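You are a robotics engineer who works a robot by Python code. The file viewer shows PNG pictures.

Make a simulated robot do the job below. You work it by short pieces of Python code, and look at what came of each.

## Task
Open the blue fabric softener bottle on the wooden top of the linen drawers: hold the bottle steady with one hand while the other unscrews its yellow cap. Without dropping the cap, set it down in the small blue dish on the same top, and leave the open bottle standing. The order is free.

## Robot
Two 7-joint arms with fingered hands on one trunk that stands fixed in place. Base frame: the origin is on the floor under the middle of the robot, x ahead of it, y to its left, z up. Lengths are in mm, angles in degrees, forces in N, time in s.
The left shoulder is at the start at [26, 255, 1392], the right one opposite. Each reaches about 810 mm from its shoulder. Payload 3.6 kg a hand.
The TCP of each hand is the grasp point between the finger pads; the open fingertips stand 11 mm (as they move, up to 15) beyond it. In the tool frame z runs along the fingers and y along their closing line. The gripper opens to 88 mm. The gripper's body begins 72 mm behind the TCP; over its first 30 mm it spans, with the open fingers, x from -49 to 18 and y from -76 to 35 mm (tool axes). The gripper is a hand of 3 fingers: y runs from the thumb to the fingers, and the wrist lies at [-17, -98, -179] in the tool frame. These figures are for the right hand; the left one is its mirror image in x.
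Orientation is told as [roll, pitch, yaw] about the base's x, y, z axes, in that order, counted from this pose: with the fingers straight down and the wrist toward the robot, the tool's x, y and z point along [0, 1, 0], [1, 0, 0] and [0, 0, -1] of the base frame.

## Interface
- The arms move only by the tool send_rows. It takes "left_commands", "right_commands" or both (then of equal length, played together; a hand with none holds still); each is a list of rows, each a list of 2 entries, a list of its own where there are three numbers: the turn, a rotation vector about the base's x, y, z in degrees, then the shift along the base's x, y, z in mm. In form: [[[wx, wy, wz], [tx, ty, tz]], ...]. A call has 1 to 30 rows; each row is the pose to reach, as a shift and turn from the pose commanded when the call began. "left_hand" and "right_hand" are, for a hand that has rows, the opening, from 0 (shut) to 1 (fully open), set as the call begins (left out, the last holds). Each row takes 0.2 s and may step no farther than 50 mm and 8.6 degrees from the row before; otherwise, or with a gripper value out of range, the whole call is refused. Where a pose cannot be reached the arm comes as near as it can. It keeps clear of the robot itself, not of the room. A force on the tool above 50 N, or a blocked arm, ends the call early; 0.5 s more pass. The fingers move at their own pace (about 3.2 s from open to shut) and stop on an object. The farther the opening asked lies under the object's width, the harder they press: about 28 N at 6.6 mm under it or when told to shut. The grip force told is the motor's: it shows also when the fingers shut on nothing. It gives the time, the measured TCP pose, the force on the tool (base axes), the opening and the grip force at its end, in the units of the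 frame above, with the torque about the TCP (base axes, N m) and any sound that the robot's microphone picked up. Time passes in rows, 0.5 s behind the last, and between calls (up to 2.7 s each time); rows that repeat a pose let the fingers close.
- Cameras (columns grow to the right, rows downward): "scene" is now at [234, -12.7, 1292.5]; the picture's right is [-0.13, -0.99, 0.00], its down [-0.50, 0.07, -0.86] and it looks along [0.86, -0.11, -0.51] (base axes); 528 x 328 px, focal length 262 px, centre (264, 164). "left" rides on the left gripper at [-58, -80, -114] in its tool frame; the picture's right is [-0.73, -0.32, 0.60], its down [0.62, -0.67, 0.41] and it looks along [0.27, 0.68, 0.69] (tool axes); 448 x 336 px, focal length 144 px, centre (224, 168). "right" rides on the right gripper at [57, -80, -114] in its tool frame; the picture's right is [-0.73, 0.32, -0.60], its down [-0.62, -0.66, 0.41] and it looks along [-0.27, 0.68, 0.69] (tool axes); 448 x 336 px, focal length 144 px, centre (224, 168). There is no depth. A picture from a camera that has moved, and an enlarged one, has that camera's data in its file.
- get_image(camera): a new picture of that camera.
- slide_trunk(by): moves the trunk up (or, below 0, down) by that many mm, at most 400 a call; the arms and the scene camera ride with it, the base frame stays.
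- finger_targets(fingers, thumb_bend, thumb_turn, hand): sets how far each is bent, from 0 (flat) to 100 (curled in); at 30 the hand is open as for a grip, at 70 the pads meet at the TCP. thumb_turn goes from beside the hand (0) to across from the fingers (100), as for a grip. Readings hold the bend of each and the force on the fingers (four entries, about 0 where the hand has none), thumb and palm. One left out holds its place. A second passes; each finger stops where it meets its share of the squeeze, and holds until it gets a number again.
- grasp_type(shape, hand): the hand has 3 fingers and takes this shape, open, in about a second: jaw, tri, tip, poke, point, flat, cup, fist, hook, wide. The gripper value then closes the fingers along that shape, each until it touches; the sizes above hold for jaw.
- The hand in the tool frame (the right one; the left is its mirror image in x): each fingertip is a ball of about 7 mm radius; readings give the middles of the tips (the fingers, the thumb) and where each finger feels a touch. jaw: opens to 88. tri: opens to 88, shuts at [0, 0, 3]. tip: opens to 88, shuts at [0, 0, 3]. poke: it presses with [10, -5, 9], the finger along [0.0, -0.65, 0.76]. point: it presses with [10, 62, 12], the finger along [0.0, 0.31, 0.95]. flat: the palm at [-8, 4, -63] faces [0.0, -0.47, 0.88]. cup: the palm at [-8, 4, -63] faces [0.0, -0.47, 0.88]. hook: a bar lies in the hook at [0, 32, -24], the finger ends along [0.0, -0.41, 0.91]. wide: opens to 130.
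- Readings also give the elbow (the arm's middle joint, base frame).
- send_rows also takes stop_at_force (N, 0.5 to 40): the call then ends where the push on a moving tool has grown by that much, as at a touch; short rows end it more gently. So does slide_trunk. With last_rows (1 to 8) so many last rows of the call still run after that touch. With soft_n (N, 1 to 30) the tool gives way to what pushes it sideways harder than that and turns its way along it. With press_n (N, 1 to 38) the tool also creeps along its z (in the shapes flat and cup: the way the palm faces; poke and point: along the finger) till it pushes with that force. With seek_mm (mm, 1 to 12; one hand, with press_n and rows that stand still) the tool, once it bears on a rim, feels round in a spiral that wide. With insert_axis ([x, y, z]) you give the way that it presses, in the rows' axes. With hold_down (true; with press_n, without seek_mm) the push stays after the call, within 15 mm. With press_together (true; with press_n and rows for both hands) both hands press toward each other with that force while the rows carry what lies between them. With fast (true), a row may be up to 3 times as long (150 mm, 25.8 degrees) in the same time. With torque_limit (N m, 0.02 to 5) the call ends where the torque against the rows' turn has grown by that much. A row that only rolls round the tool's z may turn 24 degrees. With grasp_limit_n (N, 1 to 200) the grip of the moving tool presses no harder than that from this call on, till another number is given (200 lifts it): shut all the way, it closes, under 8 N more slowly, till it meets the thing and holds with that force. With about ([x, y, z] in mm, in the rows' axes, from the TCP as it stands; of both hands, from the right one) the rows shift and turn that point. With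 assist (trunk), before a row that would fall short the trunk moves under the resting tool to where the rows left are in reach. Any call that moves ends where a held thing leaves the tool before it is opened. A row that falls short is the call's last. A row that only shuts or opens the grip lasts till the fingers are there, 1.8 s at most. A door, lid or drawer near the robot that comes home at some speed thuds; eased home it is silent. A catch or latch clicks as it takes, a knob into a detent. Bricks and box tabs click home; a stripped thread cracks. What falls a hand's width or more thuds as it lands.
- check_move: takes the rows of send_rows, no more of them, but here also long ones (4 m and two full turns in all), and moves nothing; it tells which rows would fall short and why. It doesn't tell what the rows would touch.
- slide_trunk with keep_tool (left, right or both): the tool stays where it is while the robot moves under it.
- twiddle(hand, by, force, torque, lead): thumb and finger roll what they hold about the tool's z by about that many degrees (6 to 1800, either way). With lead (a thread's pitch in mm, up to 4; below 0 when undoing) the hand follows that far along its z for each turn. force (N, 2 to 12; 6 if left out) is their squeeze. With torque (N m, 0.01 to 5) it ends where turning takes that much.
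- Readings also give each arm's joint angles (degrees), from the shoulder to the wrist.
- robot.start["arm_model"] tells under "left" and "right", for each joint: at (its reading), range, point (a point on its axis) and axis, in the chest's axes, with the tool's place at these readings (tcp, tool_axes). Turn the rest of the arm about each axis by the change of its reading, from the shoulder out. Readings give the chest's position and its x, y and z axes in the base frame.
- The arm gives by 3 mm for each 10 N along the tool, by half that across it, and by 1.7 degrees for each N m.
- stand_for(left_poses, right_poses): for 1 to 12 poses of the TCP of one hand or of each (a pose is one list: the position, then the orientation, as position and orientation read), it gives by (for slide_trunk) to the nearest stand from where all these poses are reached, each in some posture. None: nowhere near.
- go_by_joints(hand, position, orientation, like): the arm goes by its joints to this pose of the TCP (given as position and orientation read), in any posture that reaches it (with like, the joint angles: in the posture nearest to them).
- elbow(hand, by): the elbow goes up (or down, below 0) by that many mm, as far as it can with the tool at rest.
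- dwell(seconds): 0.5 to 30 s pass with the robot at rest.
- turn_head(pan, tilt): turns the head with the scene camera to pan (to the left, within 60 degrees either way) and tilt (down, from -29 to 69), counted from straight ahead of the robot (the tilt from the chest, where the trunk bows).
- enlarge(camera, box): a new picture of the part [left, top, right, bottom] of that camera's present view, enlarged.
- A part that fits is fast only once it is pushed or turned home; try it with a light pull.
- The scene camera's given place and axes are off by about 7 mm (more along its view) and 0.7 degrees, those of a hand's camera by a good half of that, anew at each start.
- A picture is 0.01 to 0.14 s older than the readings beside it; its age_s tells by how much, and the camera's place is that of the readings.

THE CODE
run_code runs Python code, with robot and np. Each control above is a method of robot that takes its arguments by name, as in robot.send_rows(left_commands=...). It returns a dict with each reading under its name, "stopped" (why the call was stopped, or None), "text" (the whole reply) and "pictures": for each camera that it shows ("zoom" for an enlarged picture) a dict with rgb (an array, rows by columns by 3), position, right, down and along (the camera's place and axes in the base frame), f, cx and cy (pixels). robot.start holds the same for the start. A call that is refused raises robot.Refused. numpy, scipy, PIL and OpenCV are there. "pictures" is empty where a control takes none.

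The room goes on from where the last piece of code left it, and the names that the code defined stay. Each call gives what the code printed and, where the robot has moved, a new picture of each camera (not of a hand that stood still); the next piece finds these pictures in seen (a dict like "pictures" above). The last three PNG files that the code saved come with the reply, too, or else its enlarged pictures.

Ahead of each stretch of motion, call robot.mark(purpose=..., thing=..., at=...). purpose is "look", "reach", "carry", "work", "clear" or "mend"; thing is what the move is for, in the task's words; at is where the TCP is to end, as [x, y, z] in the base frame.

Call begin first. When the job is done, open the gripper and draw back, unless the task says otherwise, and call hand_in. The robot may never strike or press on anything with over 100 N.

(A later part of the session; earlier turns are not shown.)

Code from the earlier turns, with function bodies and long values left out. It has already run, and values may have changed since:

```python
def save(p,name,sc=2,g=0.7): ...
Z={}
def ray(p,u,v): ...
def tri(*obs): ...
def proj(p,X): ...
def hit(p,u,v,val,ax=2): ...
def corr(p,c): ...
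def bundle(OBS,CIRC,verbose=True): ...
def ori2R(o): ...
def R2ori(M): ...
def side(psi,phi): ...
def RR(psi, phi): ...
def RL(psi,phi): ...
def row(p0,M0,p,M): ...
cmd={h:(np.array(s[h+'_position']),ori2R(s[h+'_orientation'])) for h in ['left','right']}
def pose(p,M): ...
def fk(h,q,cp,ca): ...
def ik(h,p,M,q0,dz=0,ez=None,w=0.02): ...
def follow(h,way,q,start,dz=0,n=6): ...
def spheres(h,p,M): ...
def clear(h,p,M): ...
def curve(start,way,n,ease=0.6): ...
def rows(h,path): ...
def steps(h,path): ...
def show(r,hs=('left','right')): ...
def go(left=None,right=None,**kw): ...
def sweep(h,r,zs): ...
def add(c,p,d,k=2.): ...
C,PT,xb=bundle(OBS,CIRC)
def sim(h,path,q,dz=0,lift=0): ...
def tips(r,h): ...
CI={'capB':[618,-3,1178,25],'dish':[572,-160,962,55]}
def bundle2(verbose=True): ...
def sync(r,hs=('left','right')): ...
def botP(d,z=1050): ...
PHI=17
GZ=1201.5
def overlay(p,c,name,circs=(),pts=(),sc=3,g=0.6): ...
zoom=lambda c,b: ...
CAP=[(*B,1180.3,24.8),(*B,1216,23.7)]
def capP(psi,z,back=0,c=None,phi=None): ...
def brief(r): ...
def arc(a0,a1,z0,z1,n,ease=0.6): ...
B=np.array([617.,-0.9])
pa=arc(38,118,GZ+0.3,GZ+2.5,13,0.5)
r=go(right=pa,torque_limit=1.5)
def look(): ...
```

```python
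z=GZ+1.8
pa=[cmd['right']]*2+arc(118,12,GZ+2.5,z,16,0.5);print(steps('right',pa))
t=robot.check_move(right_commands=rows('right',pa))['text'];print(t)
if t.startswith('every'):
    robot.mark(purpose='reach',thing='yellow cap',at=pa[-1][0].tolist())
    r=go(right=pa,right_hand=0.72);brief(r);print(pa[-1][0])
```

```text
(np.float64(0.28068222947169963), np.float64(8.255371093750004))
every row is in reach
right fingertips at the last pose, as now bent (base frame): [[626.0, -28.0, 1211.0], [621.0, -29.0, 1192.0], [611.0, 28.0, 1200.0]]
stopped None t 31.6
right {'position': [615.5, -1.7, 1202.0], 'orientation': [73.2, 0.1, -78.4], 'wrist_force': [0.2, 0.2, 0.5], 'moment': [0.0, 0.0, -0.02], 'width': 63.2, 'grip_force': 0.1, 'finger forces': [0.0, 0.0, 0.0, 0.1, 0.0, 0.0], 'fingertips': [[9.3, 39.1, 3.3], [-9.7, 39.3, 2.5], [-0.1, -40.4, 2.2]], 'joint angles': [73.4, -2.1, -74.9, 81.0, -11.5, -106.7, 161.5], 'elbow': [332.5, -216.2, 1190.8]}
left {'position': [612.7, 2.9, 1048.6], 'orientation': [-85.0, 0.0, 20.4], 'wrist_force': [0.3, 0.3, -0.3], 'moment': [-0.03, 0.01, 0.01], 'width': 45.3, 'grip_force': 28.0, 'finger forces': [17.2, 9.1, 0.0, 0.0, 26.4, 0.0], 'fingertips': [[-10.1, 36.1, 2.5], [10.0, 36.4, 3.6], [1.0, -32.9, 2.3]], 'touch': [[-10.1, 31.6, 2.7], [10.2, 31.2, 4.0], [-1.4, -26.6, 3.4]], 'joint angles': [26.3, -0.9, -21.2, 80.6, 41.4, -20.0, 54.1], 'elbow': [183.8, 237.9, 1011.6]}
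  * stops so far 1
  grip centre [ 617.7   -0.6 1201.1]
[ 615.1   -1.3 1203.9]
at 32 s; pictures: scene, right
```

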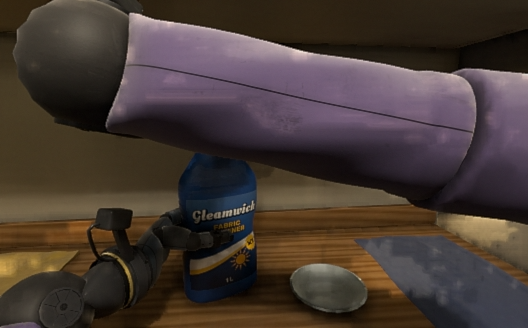

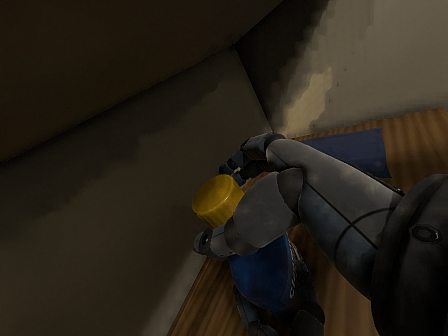

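```python
robot.mark(purpose='reach',thing='yellow cap',at=cmd['right'][0].tolist())
r=robot.elbow(hand='right',by=-95);brief(r)
q=np.array(r['right_joint angles'])
print(sim('right',[capP(a,z) for a in range(20,119,7)],q)[0])
```

```text
stopped None t 33.1
right {'position': [615.7, -1.8, 1202.2], 'orientation': [73.1, 0.1, -78.1], 'wrist_force': [0.0, -0.1, 0.9], 'moment': [0.03, 0.0, 0.01], 'width': 63.2, 'grip_force': 0.1, 'finger forces': [0.1, 0.0, 0.0, 0.1, 0.1, 0.0], 'fingertips': [[9.3, 39.1, 3.3], [-9.7, 39.3, 2.5], [-0.1, -40.4, 2.2]], 'joint angles': [49.1, -16.9, -42.6, 80.8, -50.2, -90.8, 135.3], 'elbow': [265.7, -145.5, 1104.2]}
left {'position': [612.7, 3.0, 1048.6], 'orientation': [-85.0, 0.0, 20.4], 'wrist_force': [-0.8, -0.7, -0.1], 'moment': [-0.01, 0.03, 0.03], 'width': 45.3, 'grip_force': 27.8, 'finger forces': [16.9, 8.9, 0.0, 0.0, 26.6, 0.1], 'fingertips': [[-10.1, 36.1, 2.5], [10.0, 36.4, 3.6], [1.0, -32.9, 2.3]], 'touch': [[-10.6, 31.8, 4.6], [9.6, 31.2, 4.0], [-1.3, -26.8, 2.7]], 'joint angles': [26.4, -0.8, -21.4, 80.3, 41.8, -19.7, 54.0], 'elbow': [188.9, 241.8, 1015.3]}
  * stops so far 1
  grip centre [ 617.9   -0.7 1201.3]
[[ 262.8 -166.3 1089.2   88.2  -85.8    0.    30.2  189.3]
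 [ 261.9 -185.4 1081.    93.1  -81.3    0.    30.2  175.4]
 [ 262.  -205.1 1075.6   96.8  -76.6    0.    30.2  161.9]
 [ 263.2 -225.3 1073.3   99.4  -71.9    0.    30.2  148.9]
 [ 265.5 -246.2 1074.   100.8  -67.     0.    30.2  137. ]
 [ 269.  -267.4 1078.   101.   -61.9    0.    30.2  126.5]
 [ 273.4 -288.2 1085.3   99.9  -56.5    0.    30.2  117.8]
 [ 278.7 -307.9 1096.1   97.7  -51.     0.    30.2  111.5]
 [ 284.7 -324.8 1109.6   94.4  -45.5    0.    30.2  108. ]
 [ 290.9 -335.8 1123.5   89.9  -41.3    0.    30.2  107.5]
 [ 296.6 -335.8 1132.5   84.2  -41.     0.    30.2  110.1]
 [ 302.9 -325.5 1138.    77.4  -45.2    0.    30.2  115.6]
 [ 311.2 -310.9 1146.9   69.1  -51.9    0.    30.2  123.6]
 [ 321.6 -294.1 1162.3   59.   -59.7    0.    30.2  133.6]
 [ 333.6 -274.  1187.2   45.8  -68.2    0.    30.2  145.2]]
at 33 s; pictures: scene
```

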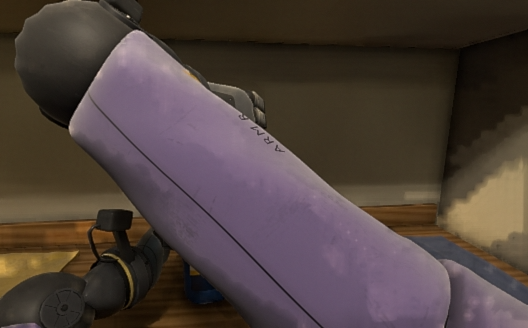

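```python
def stroke(a0,a1,z,rise=2.8,n=16):
    pa=[capP(a0,z)]*5+arc(a0,a1,z,z+rise,n,0.5)
    robot.mark(purpose='work',thing='yellow cap',at=pa[-1][0].tolist())
    r=go(right=pa,right_hand=0,torque_limit=1.5);brief(r);print(pa[-1][0]);return r
r=stroke(12,118,z);look()
```

```text
stopped None t 38.6
right {'position': [617.7, -2.9, 1203.9], 'orientation': [73.5, 0.2, 27.7], 'wrist_force': [0.7, 0.1, -3.4], 'moment': [-0.05, 0.04, -0.05], 'width': 36.6, 'grip_force': 27.8, 'finger forces': [12.3, 15.1, 0.0, 0.0, 27.3, 0.1], 'fingertips': [[9.3, 27.7, 3.1], [-10.4, 27.9, 4.6], [0.3, -28.8, 3.4]], 'touch': [[10.4, 24.1, 2.8], [-10.0, 24.1, 3.1], [-0.3, -24.9, 3.4]], 'joint angles': [72.6, 11.0, -45.3, 46.5, 114.5, -61.9, 11.7], 'elbow': [337.7, -293.7, 1200.1]}
left {'position': [612.8, 3.0, 1048.6], 'orientation': [-85.0, 0.0, 20.5], 'wrist_force': [-1.0, 0.3, 0.7], 'moment': [-0.02, -0.02, 0.07], 'width': 45.3, 'grip_force': 28.3, 'finger forces': [17.1, 9.5, 0.0, 0.0, 26.4, 0.1], 'fingertips': [[-10.1, 36.1, 2.5], [10.0, 36.4, 3.6], [1.0, -32.9, 2.3]], 'touch': [[-10.4, 32.7, 2.6], [9.5, 30.6, 4.3], [-1.4, -26.6, 3.7]], 'joint angles': [26.1, -0.9, -21.1, 80.8, 41.3, -20.0, 54.1], 'elbow': [187.0, 238.7, 1013.7]}
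  * stops so far 1
  grip centre [ 615.7   -0.1 1202.8]
[ 617.9   -2.6 1206.7]
at 39 s; pictures: scene, right, o1.png, o2.png
```

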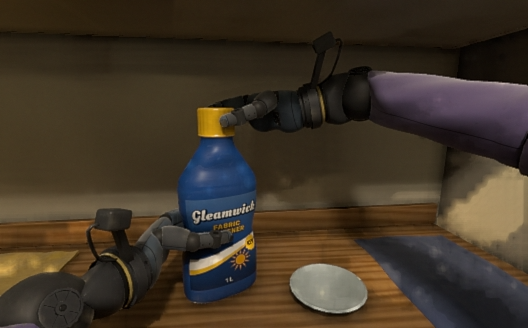

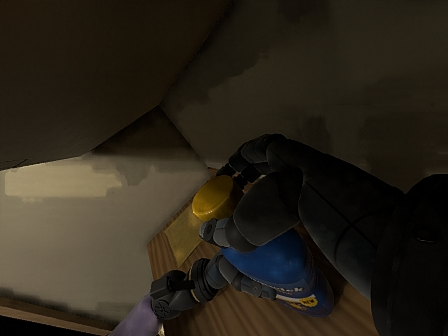

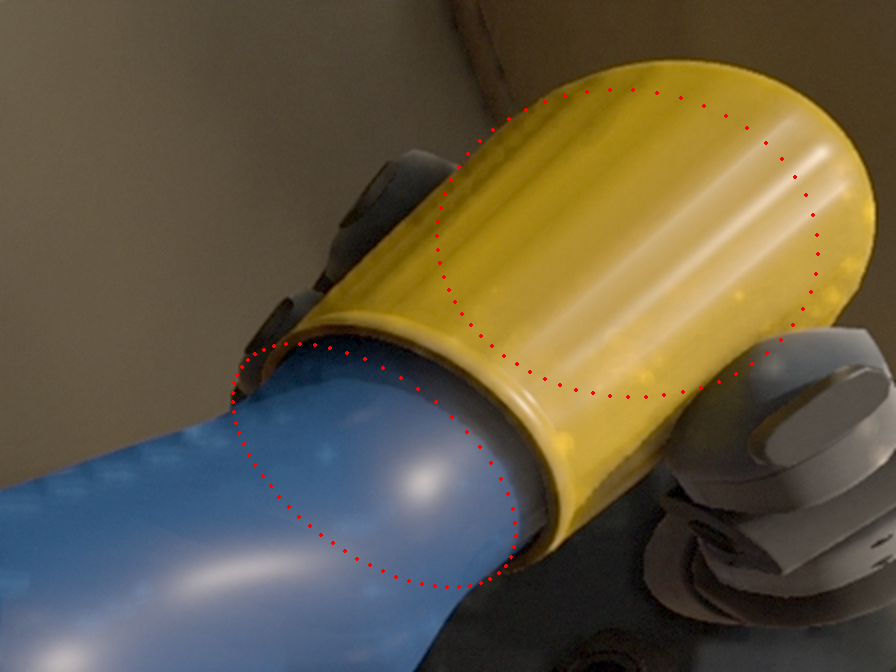

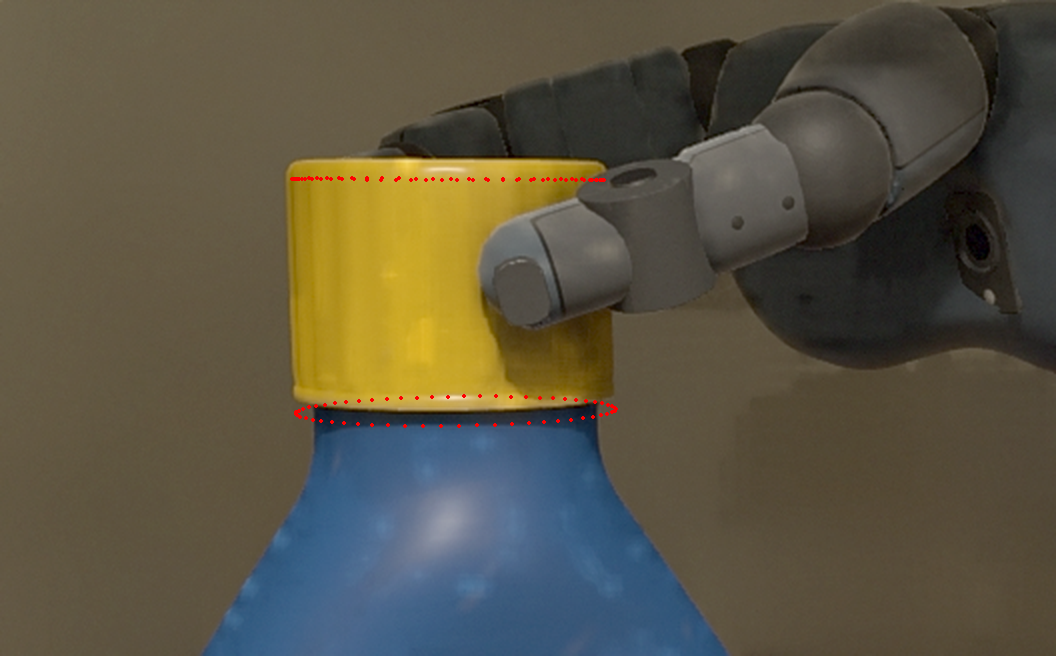

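```python
def back(a1,a0,z0,z1):
    pa=[cmd['right']]*2+arc(a1,a0,z0,z1,16,0.5)
    robot.mark(purpose='reach',thing='yellow cap',at=pa[-1][0].tolist())
    r=go(right=pa,right_hand=0.72)
    print('back',r['stopped'],r['right_position'],r['right_elbow'],r['right_joint angles'],r['right_wrist_force']);return r
r=back(118,12,z+2.8,z+1.5);z+=1.5
if r['stopped'] is None and r['right_elbow'][2]<1135:
    r=stroke(12,118,z);look()
```

```text
back None [615.7, -1.4, 1203.0] [311.9, -195.8, 1148.5] [63.3, -6.4, -61.9, 80.6, -27.6, -102.9, 150.1] [-0.9, 0.2, 0.5]
at 43 s; pictures: scene, right
```

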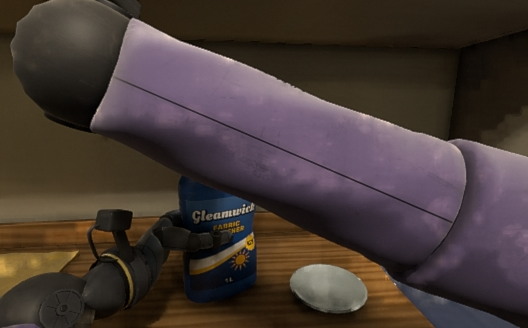

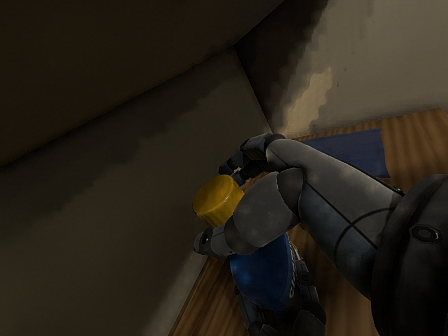

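```python
def low(r,zt=1088):
    robot.mark(purpose='reach',thing='yellow cap',at=cmd['right'][0].tolist())
    r=robot.elbow(hand='right',by=zt-r['right_elbow'][2]);print('elbow',r['stopped'],r['right_position'],r['right_elbow'],r['right_joint angles']);return r
r=low(r)
if r['stopped'] is None:
    r=stroke(12,118,z);look()
```

```text
elbow None [615.4, -1.1, 1202.9] [266.1, -140.9, 1101.3] [48.9, -17.7, -41.7, 80.9, -51.0, -90.6, 134.5]
stopped None t 50.2
right {'position': [618.7, -2.1, 1206.8], 'orientation': [73.6, -0.1, 27.9], 'wrist_force': [0.1, 0.2, 0.0], 'moment': [0.0, 0.02, 0.0], 'width': 37.3, 'grip_force': 27.7, 'finger forces': [12.6, 15.0, 0.0, 0.0, 27.4, 0.0], 'fingertips': [[10.3, 28.0, 2.9], [-9.0, 28.7, 3.2], [0.1, -28.7, 2.2]], 'touch': [[10.0, 24.0, 2.6], [-10.2, 24.3, 2.9], [-0.2, -25.1, 3.0]], 'joint angles': [72.9, 10.8, -45.0, 45.9, 114.5, -62.3, 11.3], 'elbow': [336.6, -292.8, 1201.8]}
left {'position': [612.6, 3.1, 1048.5], 'orientation': [-85.0, -0.1, 20.4], 'wrist_force': [0.2, 0.8, 0.4], 'moment': [0.01, 0.02, 0.01], 'width': 46.4, 'grip_force': 27.8, 'finger forces': [17.3, 9.3, 0.0, 0.1, 26.4, 0.1], 'fingertips': [[-10.0, 37.0, 3.6], [10.3, 37.4, 4.5], [-0.3, -31.5, 2.3]], 'touch': [[-9.6, 33.2, 3.4], [9.9, 32.3, 4.8], [-1.0, -27.5, 2.6]], 'joint angles': [26.2, -0.8, -21.2, 80.7, 41.5, -19.9, 54.0], 'elbow': [187.2, 241.4, 1011.6]}
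  * stops so far 1
  grip centre [ 617.3    0.1 1206.4]
[ 617.9   -2.6 1208.2]
at 50 s; pictures: scene, right, o1.png, o2.png
```

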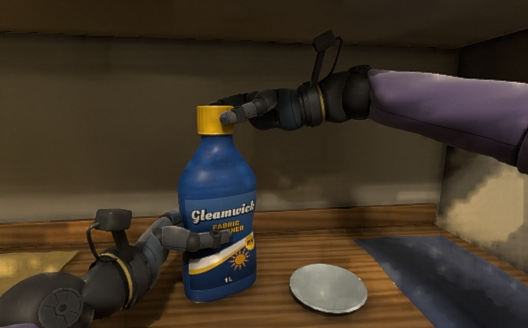

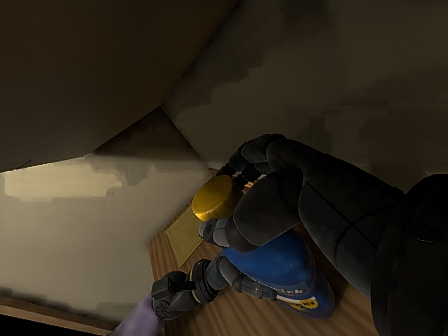

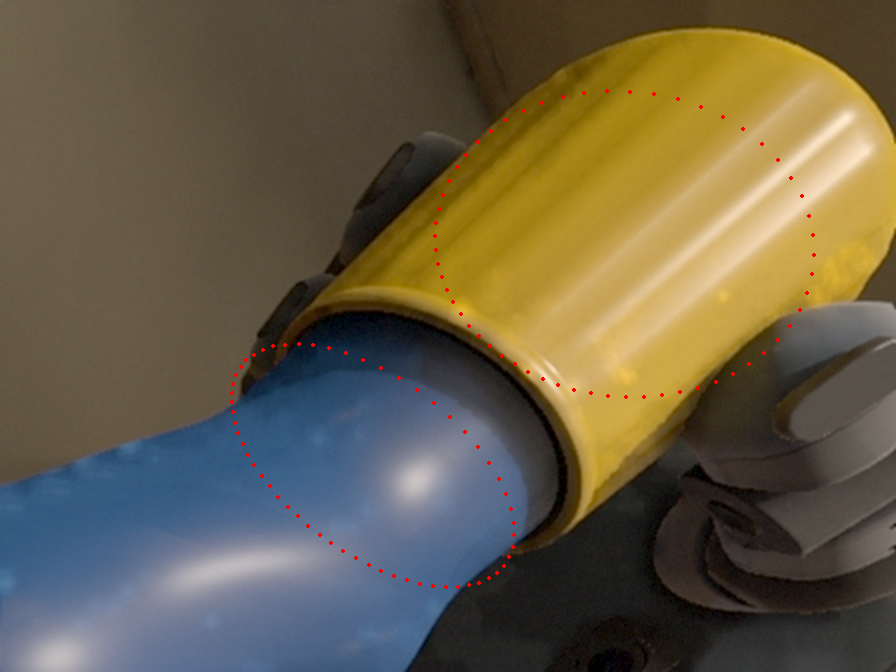

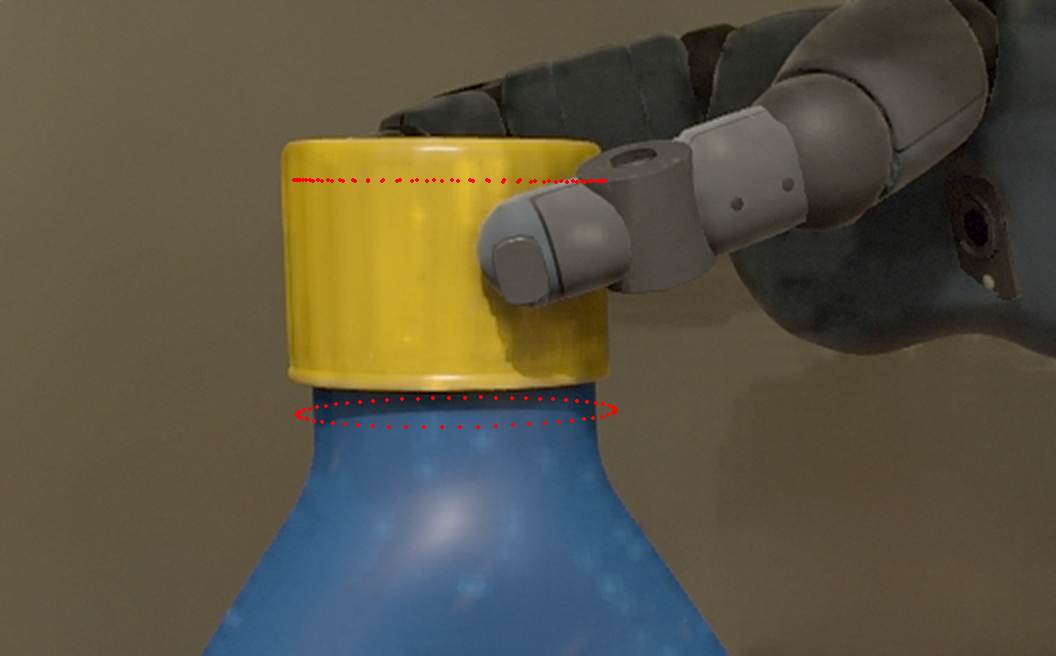

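```python
r8=r
p,M=np.array(r['right_position']),ori2R(r['right_orientation'])
pts=[p+M@(np.array([57,-80,-114])-L_*np.array([-.27,.68,.69])) for L_ in [0,33]]
print(pts)
Z['h']=zoom('scene',[270,5,400,86]);top=pts[1].copy();top[2]=1348
overlay(Z['h'],'s','o1.png',pts=pts+[top],sc=2,g=0.5)
```

```text
[array([ 591.5, -122. , 1293.5]), array([ 580.7, -149.6, 1308.5])]
at 50 s; pictures: o1.png
```

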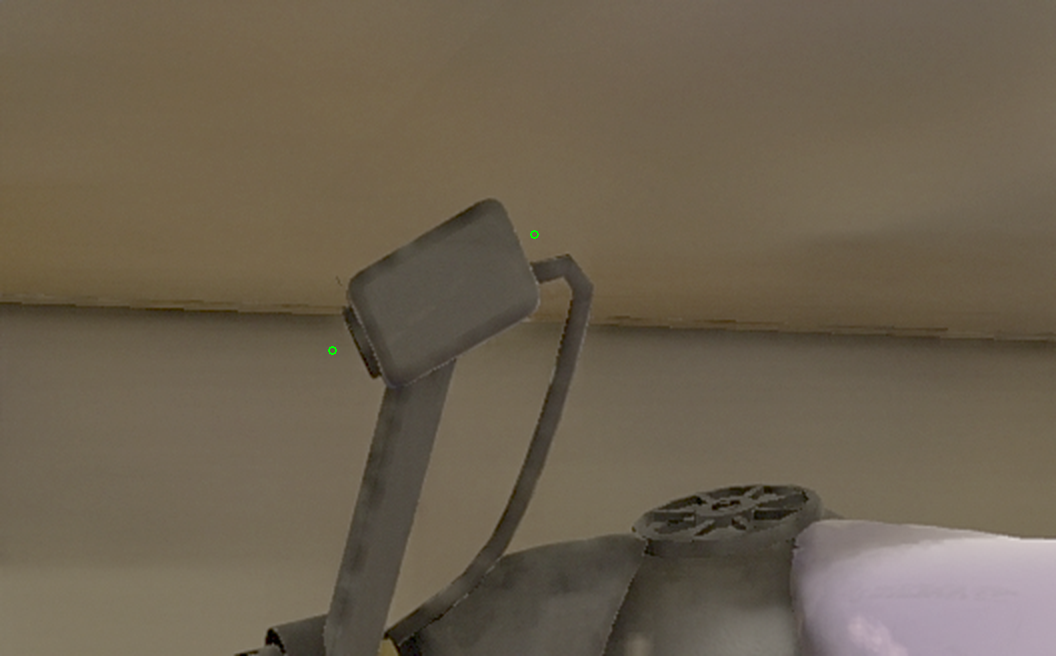

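```python
z1=z+2.8
pa=[capP(118,z1+d) for d in [3,8,13,18,22,25]]
robot.mark(purpose='carry',thing='yellow cap',at=pa[-1][0].tolist())
r=go(right=pa,stop_at_force=6);brief(r);r9=r
Z['s9']=zoom('scene',[160,75,305,165]);overlay(Z['s9'],'s','o1.png',CAP,sc=2)
Z['d9']=zoom('scene',[280,255,380,322]);overlay(Z['d9'],'s','o2.png',[CI['dish']],sc=2)
```

```text
stopped None t 51.8
right {'position': [620.0, -3.8, 1231.6], 'orientation': [73.5, 0.0, 27.7], 'wrist_force': [-0.1, 0.0, -0.7], 'moment': [-0.01, -0.01, 0.01], 'width': 37.3, 'grip_force': 27.8, 'finger forces': [12.6, 14.8, 0.0, 0.1, 27.4, 0.0], 'fingertips': [[10.3, 28.0, 2.9], [-9.0, 28.7, 3.2], [0.1, -28.7, 2.2]], 'touch': [[9.6, 23.4, 3.1], [-10.0, 23.1, 3.4], [0.8, -25.3, 3.2]], 'joint angles': [75.0, 11.1, -44.8, 46.9, 113.8, -62.8, 14.4], 'elbow': [339.9, -292.5, 1214.0]}
left {'position': [612.6, 3.2, 1048.5], 'orientation': [-85.0, -0.1, 20.4], 'wrist_force': [-0.9, -0.1, 0.4], 'moment': [0.0, -0.01, 0.04], 'width': 46.4, 'grip_force': 27.8, 'finger forces': [17.3, 9.3, 0.0, 0.0, 26.5, 0.0], 'fingertips': [[-10.0, 37.0, 3.6], [10.3, 37.4, 4.5], [-0.3, -31.5, 2.3]], 'touch': [[-10.7, 33.0, 3.8], [10.2, 31.8, 4.1], [-1.8, -26.5, 3.0]], 'joint angles': [26.2, -0.8, -21.2, 80.7, 41.6, -19.9, 54.0], 'elbow': [187.2, 241.4, 1011.6]}
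  * stops so far 1
  grip centre [ 618.6   -1.6 1231.2]
at 52 s; pictures: scene, right, o1.png, o2.png
```

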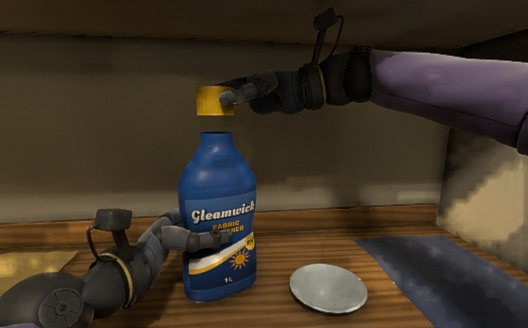

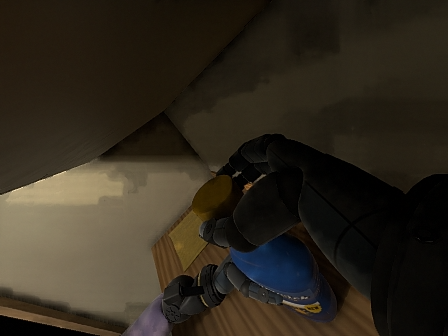

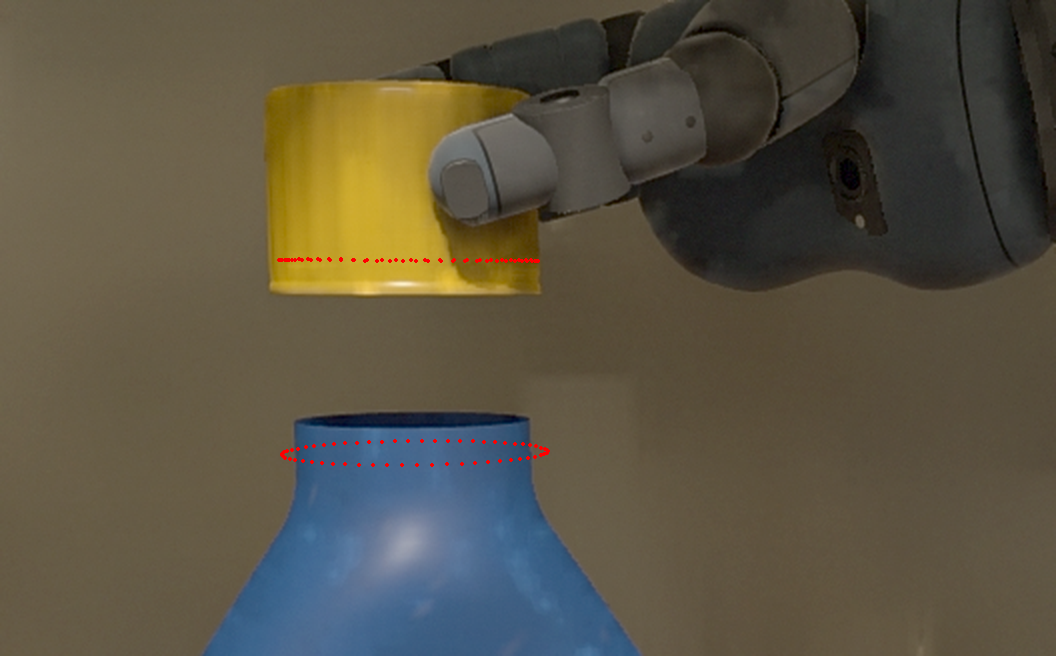

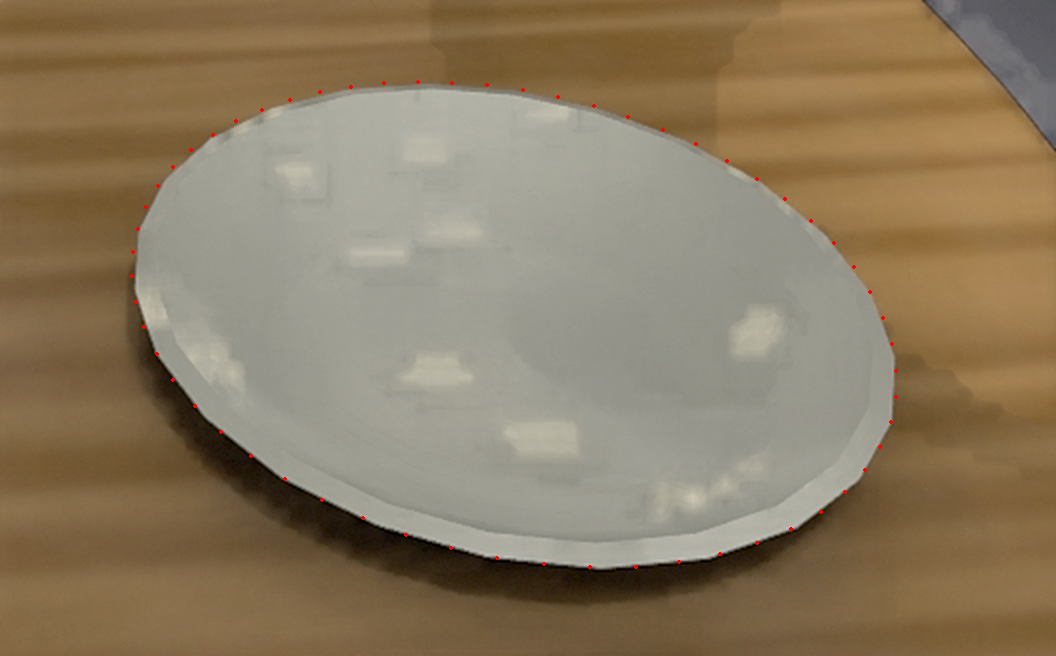

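```python
sync(r9,['right'])
D=CI['dish'][:2].copy();PS=58
def dishP(zt,psi=PS,phi=21,c=None):
    c=D if c is None else np.array(c,float)
    return np.r_[c,zt]-2.5*side(psi,0),RR(psi,phi)
pa=curve(cmd['right'],[dishP(1221,102,17,[606,-55]),dishP(1130,74,18.5,[582,-132]),dishP(1000)],16,ease=0.8)
print(steps('right',pa))
for lift in [0,4]: print(sim('right',pa,np.array(r9['right_joint angles']),0,lift)[0][1::2])
print(np.array([p for p,M in pa]).T)
print(robot.check_move(right_commands=rows('right',pa+[dishP(975)]))['text'])
```

```text
(np.float64(29.670473776082844), np.float64(6.334013659696919))
[[ 330.2 -321.7 1198.7   56.7  -57.6    0.     4.1  120.5]
 [ 309.1 -367.4 1180.6   71.8  -48.     0.     9.7  112.1]
 [ 276.8 -417.1 1168.8   87.5  -36.     0.    26.6  116.2]
 [ 234.5 -444.9 1137.4   99.8  -30.6    0.    67.4  150.2]
 [ 196.6 -434.4 1088.3  105.4  -33.4    0.   115.5  192.4]
 [ 166.5 -414.4 1052.8  105.4  -33.2    0.   164.5  237. ]
 [ 144.6 -391.6 1028.8  102.8  -31.1    0.   206.3  275.9]
 [ 133.9 -375.3 1016.8  100.6  -29.6    0.   229.1  297.2]]
[[ 331.  -329.  1207.5   56.7  -55.1    0.     4.1  120.5]
 [ 310.6 -381.7 1202.6   71.8  -42.4    0.     9.7  112.1]
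 [ 280.5 -437.2 1213.7   87.5  -25.2    0.    26.6  116.2]
 [ 242.5 -466.3 1183.3   99.8  -20.7    0.    67.4  150.2]
 [ 208.7 -461.5 1128.3  105.4  -27.1    0.   115.5  192.4]
 [ 185.  -449.9 1094.   105.4  -28.9    0.   164.5  237. ]
 [ 169.7 -436.1 1071.1  102.8  -28.9    0.   206.3  275.9]
 [ 165.2 -428.7 1062.5  100.6  -29.     0.   229.1  297.2]]
[[ 618.7  616.5  613.4  609.5  605.   599.4  593.3  587.4  582.7  579.7
   577.3  575.3  574.   573.3  572.9  572.8]
 [  -9.3  -18.8  -31.6  -46.6  -62.7  -80.9 -100.  -117.4 -130.6 -138.6
  -145.1 -150.2 -153.5 -155.3 -155.9 -156. ]
 [1231.5 1230.6 1228.4 1224.5 1218.8 1207.  1188.3 1165.  1140.2 1116.2
  1091.2 1066.4 1043.2 1023.5 1008.6 1000. ]]
every row is in reach
right fingertips at the last pose, as now bent (base frame): [[598.0, -165.0, 983.0], [594.0, -171.0, 964.0], [547.0, -138.0, 974.0]]
at 52 s; pictures: scene
```

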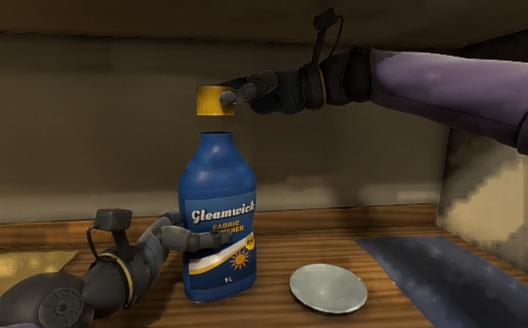

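```python
for PS,w1,w2 in [(38,(1222,82,[608,-40]),(1140,50,[584,-122])),(30,(1222,75,[608,-36]),(1140,42,[584,-122]))]:
    pa=curve(cmd['right'],[dishP(w1[0],w1[1],17,w1[2]),dishP(w2[0],w2[1],18.5,w2[2]),dishP(1000,PS)],19,ease=0.7)
    print(PS,steps('right',pa))
    for lift in [0,4]: print(sim('right',pa,np.array(r9['right_joint angles']),0,lift)[0][0::2])
    print(robot.check_move(right_commands=rows('right',pa+[dishP(975,PS)]))['text'])
```

```text
38 (np.float64(29.863629921185478), np.float64(7.576465641691743))
[[ 336.6 -302.2 1207.5   50.6  -60.     0.     3.3  124.7]
 [ 326.1 -330.  1192.3   63.1  -50.4    0.     3.8  111.8]
 [ 311.3 -365.2 1183.9   77.3  -38.6    0.     5.9   96.7]
 [ 292.9 -388.5 1166.4   91.2  -35.2    0.    10.2   85.1]
 [ 267.2 -386.6 1121.9  103.9  -46.     0.    23.7   89.3]
 [ 229.4 -384.3 1078.3  112.7  -54.8    0.    63.5  125.5]
 [ 196.7 -375.6 1048.1  114.8  -58.     0.   108.1  169.3]
 [ 168.4 -368.9 1028.6  112.4  -55.3    0.   156.2  218.1]
 [ 147.3 -359.5 1015.3  107.8  -51.2    0.   200.9  263.1]
 [ 136.2 -349.4 1007.5  104.   -48.6    0.   229.7  292.1]]
[[ 337.1 -305.8 1211.5   50.6  -58.8    0.     3.3  124.7]
 [ 327.6 -340.7 1206.9   63.1  -46.4    0.     3.8  111.8]
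 [ 314.5 -382.6 1217.4   77.3  -30.2    0.     5.9   96.7]
 [ 298.1 -411.1 1213.    91.2  -24.8    0.    10.2   85.1]
 [ 275.8 -416.9 1166.6  103.9  -39.7    0.    23.7   89.3]
 [ 247.1 -426.4 1132.2  112.7  -52.1    0.    63.5  125.5]
 [ 227.4 -428.  1110.5  114.8  -59.2    0.   108.1  169.3]
 [ 212.9 -428.2 1096.4  112.3  -60.3    0.   156.2  218.1]
 [ 205.1 -424.8 1086.7  107.8  -60.     0.   200.9  263.1]
 [ 205.3 -420.  1083.   104.   -60.6    0.   229.7  292.1]]
every row is in reach
right fingertips at the last pose, as now bent (base frame): [[592.0, -173.0, 983.0], [586.0, -177.0, 964.0], [554.0, -130.0, 974.0]]
30 (np.float64(31.752157531194722), np.float64(8.269558592995395))
[[ 336.5 -302.3 1207.2   50.9  -59.7    0.     3.3  124.4]
 [ 325.9 -330.1 1191.9   63.9  -49.3    0.     3.7  110.7]
 [ 311.9 -364.5 1184.6   78.4  -36.8    0.     5.4   94.6]
 [ 294.3 -378.8 1159.3   92.4  -37.1    0.     9.    82.8]
 [ 273.7 -366.8 1116.5  104.4  -50.6    0.    17.4   83.8]
 [ 239.1 -363.1 1075.3  113.3  -61.5    0.    54.8  116.4]
 [ 206.  -357.5 1046.   115.4  -66.1    0.   100.8  161.5]
 [ 178.5 -353.5 1027.5  112.5  -64.4    0.   150.3  211.7]
 [ 157.9 -348.  1015.5  107.5  -60.9    0.   198.1  260.1]
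 [ 147.9 -340.2 1008.9  103.   -58.8    0.   229.2  291.6]]
[[ 337.  -305.9 1211.2   50.9  -58.5    0.     3.3  124.4]
 [ 327.5 -340.8 1206.7   63.9  -45.2    0.     3.7  110.7]
 [ 315.4 -382.2 1220.3   78.4  -27.9    0.     5.4   94.6]
 [ 299.8 -401.5 1200.7   92.4  -28.3    0.     9.    82.8]
 [ 283.7 -399.3 1160.2  104.4  -45.4    0.    17.4   83.8]
 [ 259.3 -407.6 1129.3  113.3  -60.4    0.    54.8  116.4]
 [ 240.1 -410.9 1108.6  115.4  -69.4    0.   100.8  161.5]
 [ 226.7 -411.5 1095.1  112.5  -71.6    0.   150.3  211.7]
 [ 219.1 -408.6 1085.8  107.5  -71.5    0.   198.1  260.1]
 [ 219.7 -403.2 1082.3  103.   -72.1    0.   229.2  291.6]]
every row is in reach
right fingertips at the last pose, as now bent (base frame): [[589.0, -175.0, 983.0], [583.0, -179.0, 964.0], [558.0, -128.0, 974.0]]
at 52 s; pictures: scene
```

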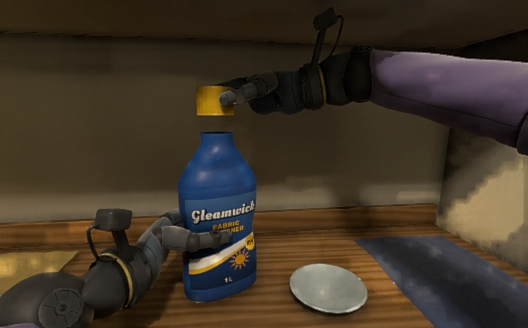

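```python
PS=37
pa=curve(cmd['right'],[dishP(1218,81,17,[608,-42]),dishP(1140,49,18.5,[584,-122]),dishP(1000,PS)],19,ease=0.75)
print(steps('right',pa))
robot.mark(purpose='carry',thing='yellow cap',at=pa[-1][0].tolist())
r=go(right=pa);brief(r);r10=r;print(pa[-1][0])
Z['d10']=zoom('scene',[265,215,420,325]);overlay(Z['d10'],'s','o1.png',[CI['dish'],(*D,958,25),(*D,978,25)],sc=2)
Z['e10']=zoom('right',[140,140,320,300]);overlay(Z['e10'],'r','o2.png',[CI['dish'],(*D,958,25),(*D,1014,24)],sc=2)
Z['f10']=zoom('left',[200,220,355,336]);overlay(Z['f10'],'l','o3.png',[CI['dish'],(*D,958,25),(*D,978,25)],sc=2)
```

```text
(np.float64(29.18091442722184), np.float64(7.785966214117519))
stopped None t 56.1
right {'position': [566.5, -155.3, 1006.2], 'orientation': [70.7, 1.5, -49.6], 'wrist_force': [-5.3, -6.6, 6.6], 'moment': [0.71, -0.09, 1.65], 'width': 43.0, 'grip_force': 27.7, 'finger forces': [40.2, 0.0, 0.1, 0.0, 45.2, 0.0], 'fingertips': [[10.3, 30.7, 4.0], [-10.0, 31.3, 4.7], [16.8, -30.6, 0.1]], 'touch': [[9.7, 28.0, 2.1], None, [17.6, -26.3, 2.0]], 'joint angles': [26.2, 31.9, -48.3, 105.6, -24.9, -51.8, 146.9], 'elbow': [165.5, -400.0, 1040.9]}
left {'position': [613.0, 2.7, 1046.2], 'orientation': [-82.5, -3.5, 18.4], 'wrist_force': [2.9, 2.8, -2.2], 'moment': [1.37, -0.97, -1.22], 'width': 54.6, 'grip_force': 5.2, 'finger forces': [0.0, 25.7, 0.0, 0.1, 27.1, 3.2], 'fingertips': [[-10.5, 32.7, 4.7], [10.1, 32.2, 4.3], [35.1, -31.8, -6.8]], 'touch': [None, [14.5, 39.0, -17.6], [31.5, -29.2, -3.9]], 'joint angles': [28.3, 2.7, -24.8, 79.7, 45.1, -18.4, 51.2], 'elbow': [198.3, 257.7, 1018.3]}
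  * stops so far 1
  grip centre [ 570.5 -152.4 1013.5]
[ 572.2 -155.4 1000. ]
at 56 s; pictures: scene, right, left, o1.png, o2.png, o3.png
```

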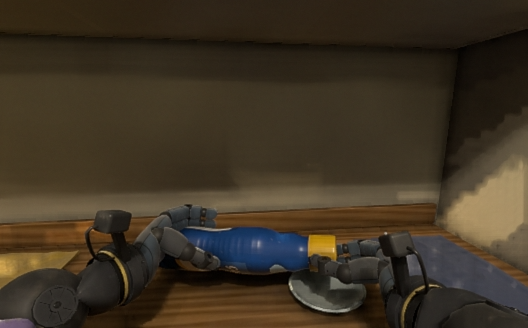

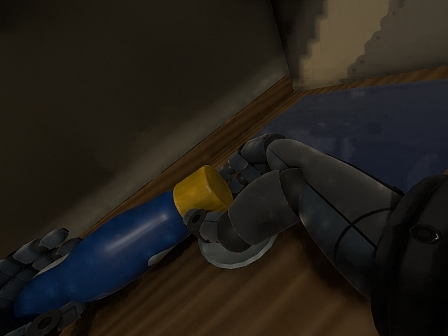

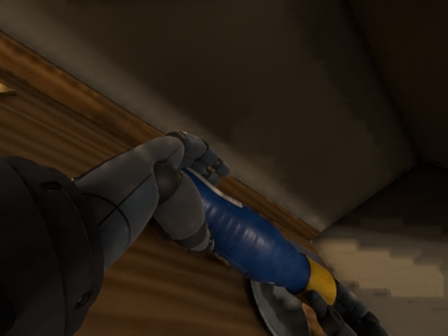

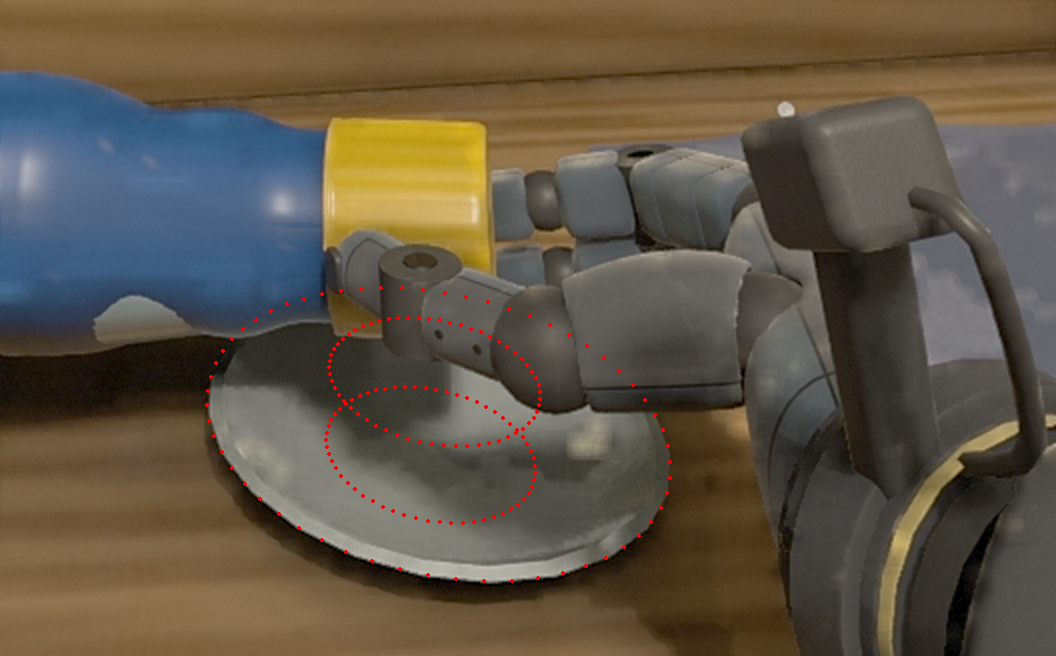

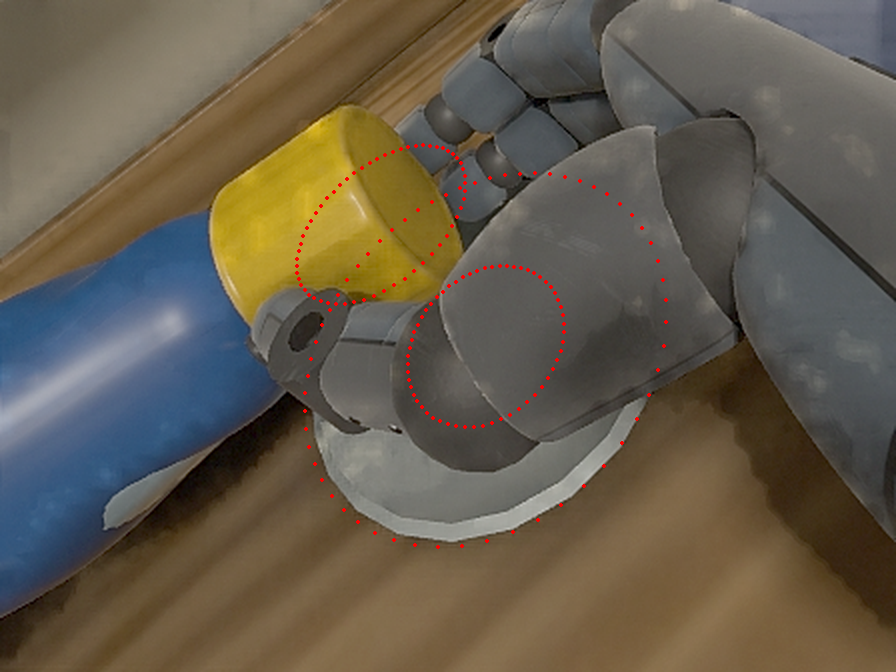

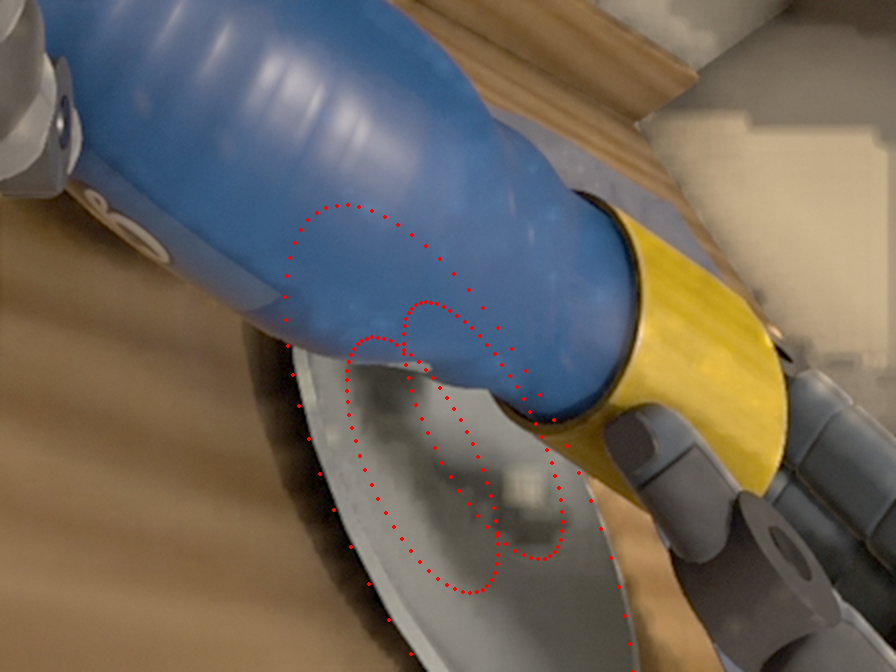

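```python
print(r10['text'])
Z['m1']=zoom('scene',[130,175,375,327]);save(Z['m1'],'o1.png',3,0.55)
Z['m2']=zoom('right',[0,120,288,336]);save(Z['m2'],'o2.png',3,0.55)
Z['m3']=zoom('left',[90,110,391,336]);save(Z['m3'],'o3.png',3,0.55)
print(tips(r10,'left'),tips(r10,'right'))
```

```text
time_s: 56.1
left_position: [613.0, 2.7, 1046.2]
left_orientation: [-82.5, -3.5, 18.4]
left_wrist_force: [2.9, 2.8, -2.2]
left_moment: [1.37, -0.97, -1.22]
left_width: 54.6
left_grip_force: 5.2
left_shape: jaw
left_bend: [47.0, 44.0, 100.0]
left_finger forces: [0.0, 25.7, 0.0, 0.1, 27.1, 3.2]
left_fingertips: [[-10.5, 32.7, 4.7], [10.1, 32.2, 4.3], [35.1, -31.8, -6.8]]
left_touch: [-, [14.5, 39.0, -17.6], [31.5, -29.2, -3.9]]
left_joint angles: [28.3, 2.7, -24.8, 79.7, 45.1, -18.4, 51.2]
left_elbow: [198.3, 257.7, 1018.3]
right_position: [566.5, -155.3, 1006.2]
right_orientation: [70.7, 1.5, -49.6]
right_wrist_force: [-5.3, -6.6, 6.6]
right_moment: [0.71, -0.09, 1.65]
right_width: 43.0
right_grip_force: 27.7
right_shape: jaw
right_bend: [48.0, 51.0, 90.0]
right_finger forces: [40.2, 0.0, 0.1, 0.0, 45.2, 0.0]
right_fingertips: [[10.3, 30.7, 4.0], [-10.0, 31.3, 4.7], [16.8, -30.6, 0.1]]
right_touch: [[9.7, 28.0, 2.1], -, [17.6, -26.3, 2.0]]
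right_joint angles: [26.2, 31.9, -48.3, 105.6, -24.9, -51.8, 146.9]
right_elbow: [165.5, -400.0, 1040.9]
right joints allow a turn about the tool's z of: [150.0, -220.0]
trunk travel left (down, up): [-431.0, 326.0]
chest position: [21.8, -1.7, 1288.7]
chest axes: [[0.9987, 0.0, -0.0501], [0.0, 1.0, 0.0011], [0.0501, -0.0011, 0.9987]]
head pan, tilt: [-7.4, 11.0]
stops so far: 1
[[ 645.3    7.1 1058. ]
 [ 645.    10.3 1037.6]
 [ 581.3    4.1 1010.4]] [[ 592.  -174.2 1013.8]
 [ 587.5 -178.2  994.4]
 [ 551.2 -128.7 1022.8]]
at 56 s; pictures: o1.png, o2.png, o3.png
```

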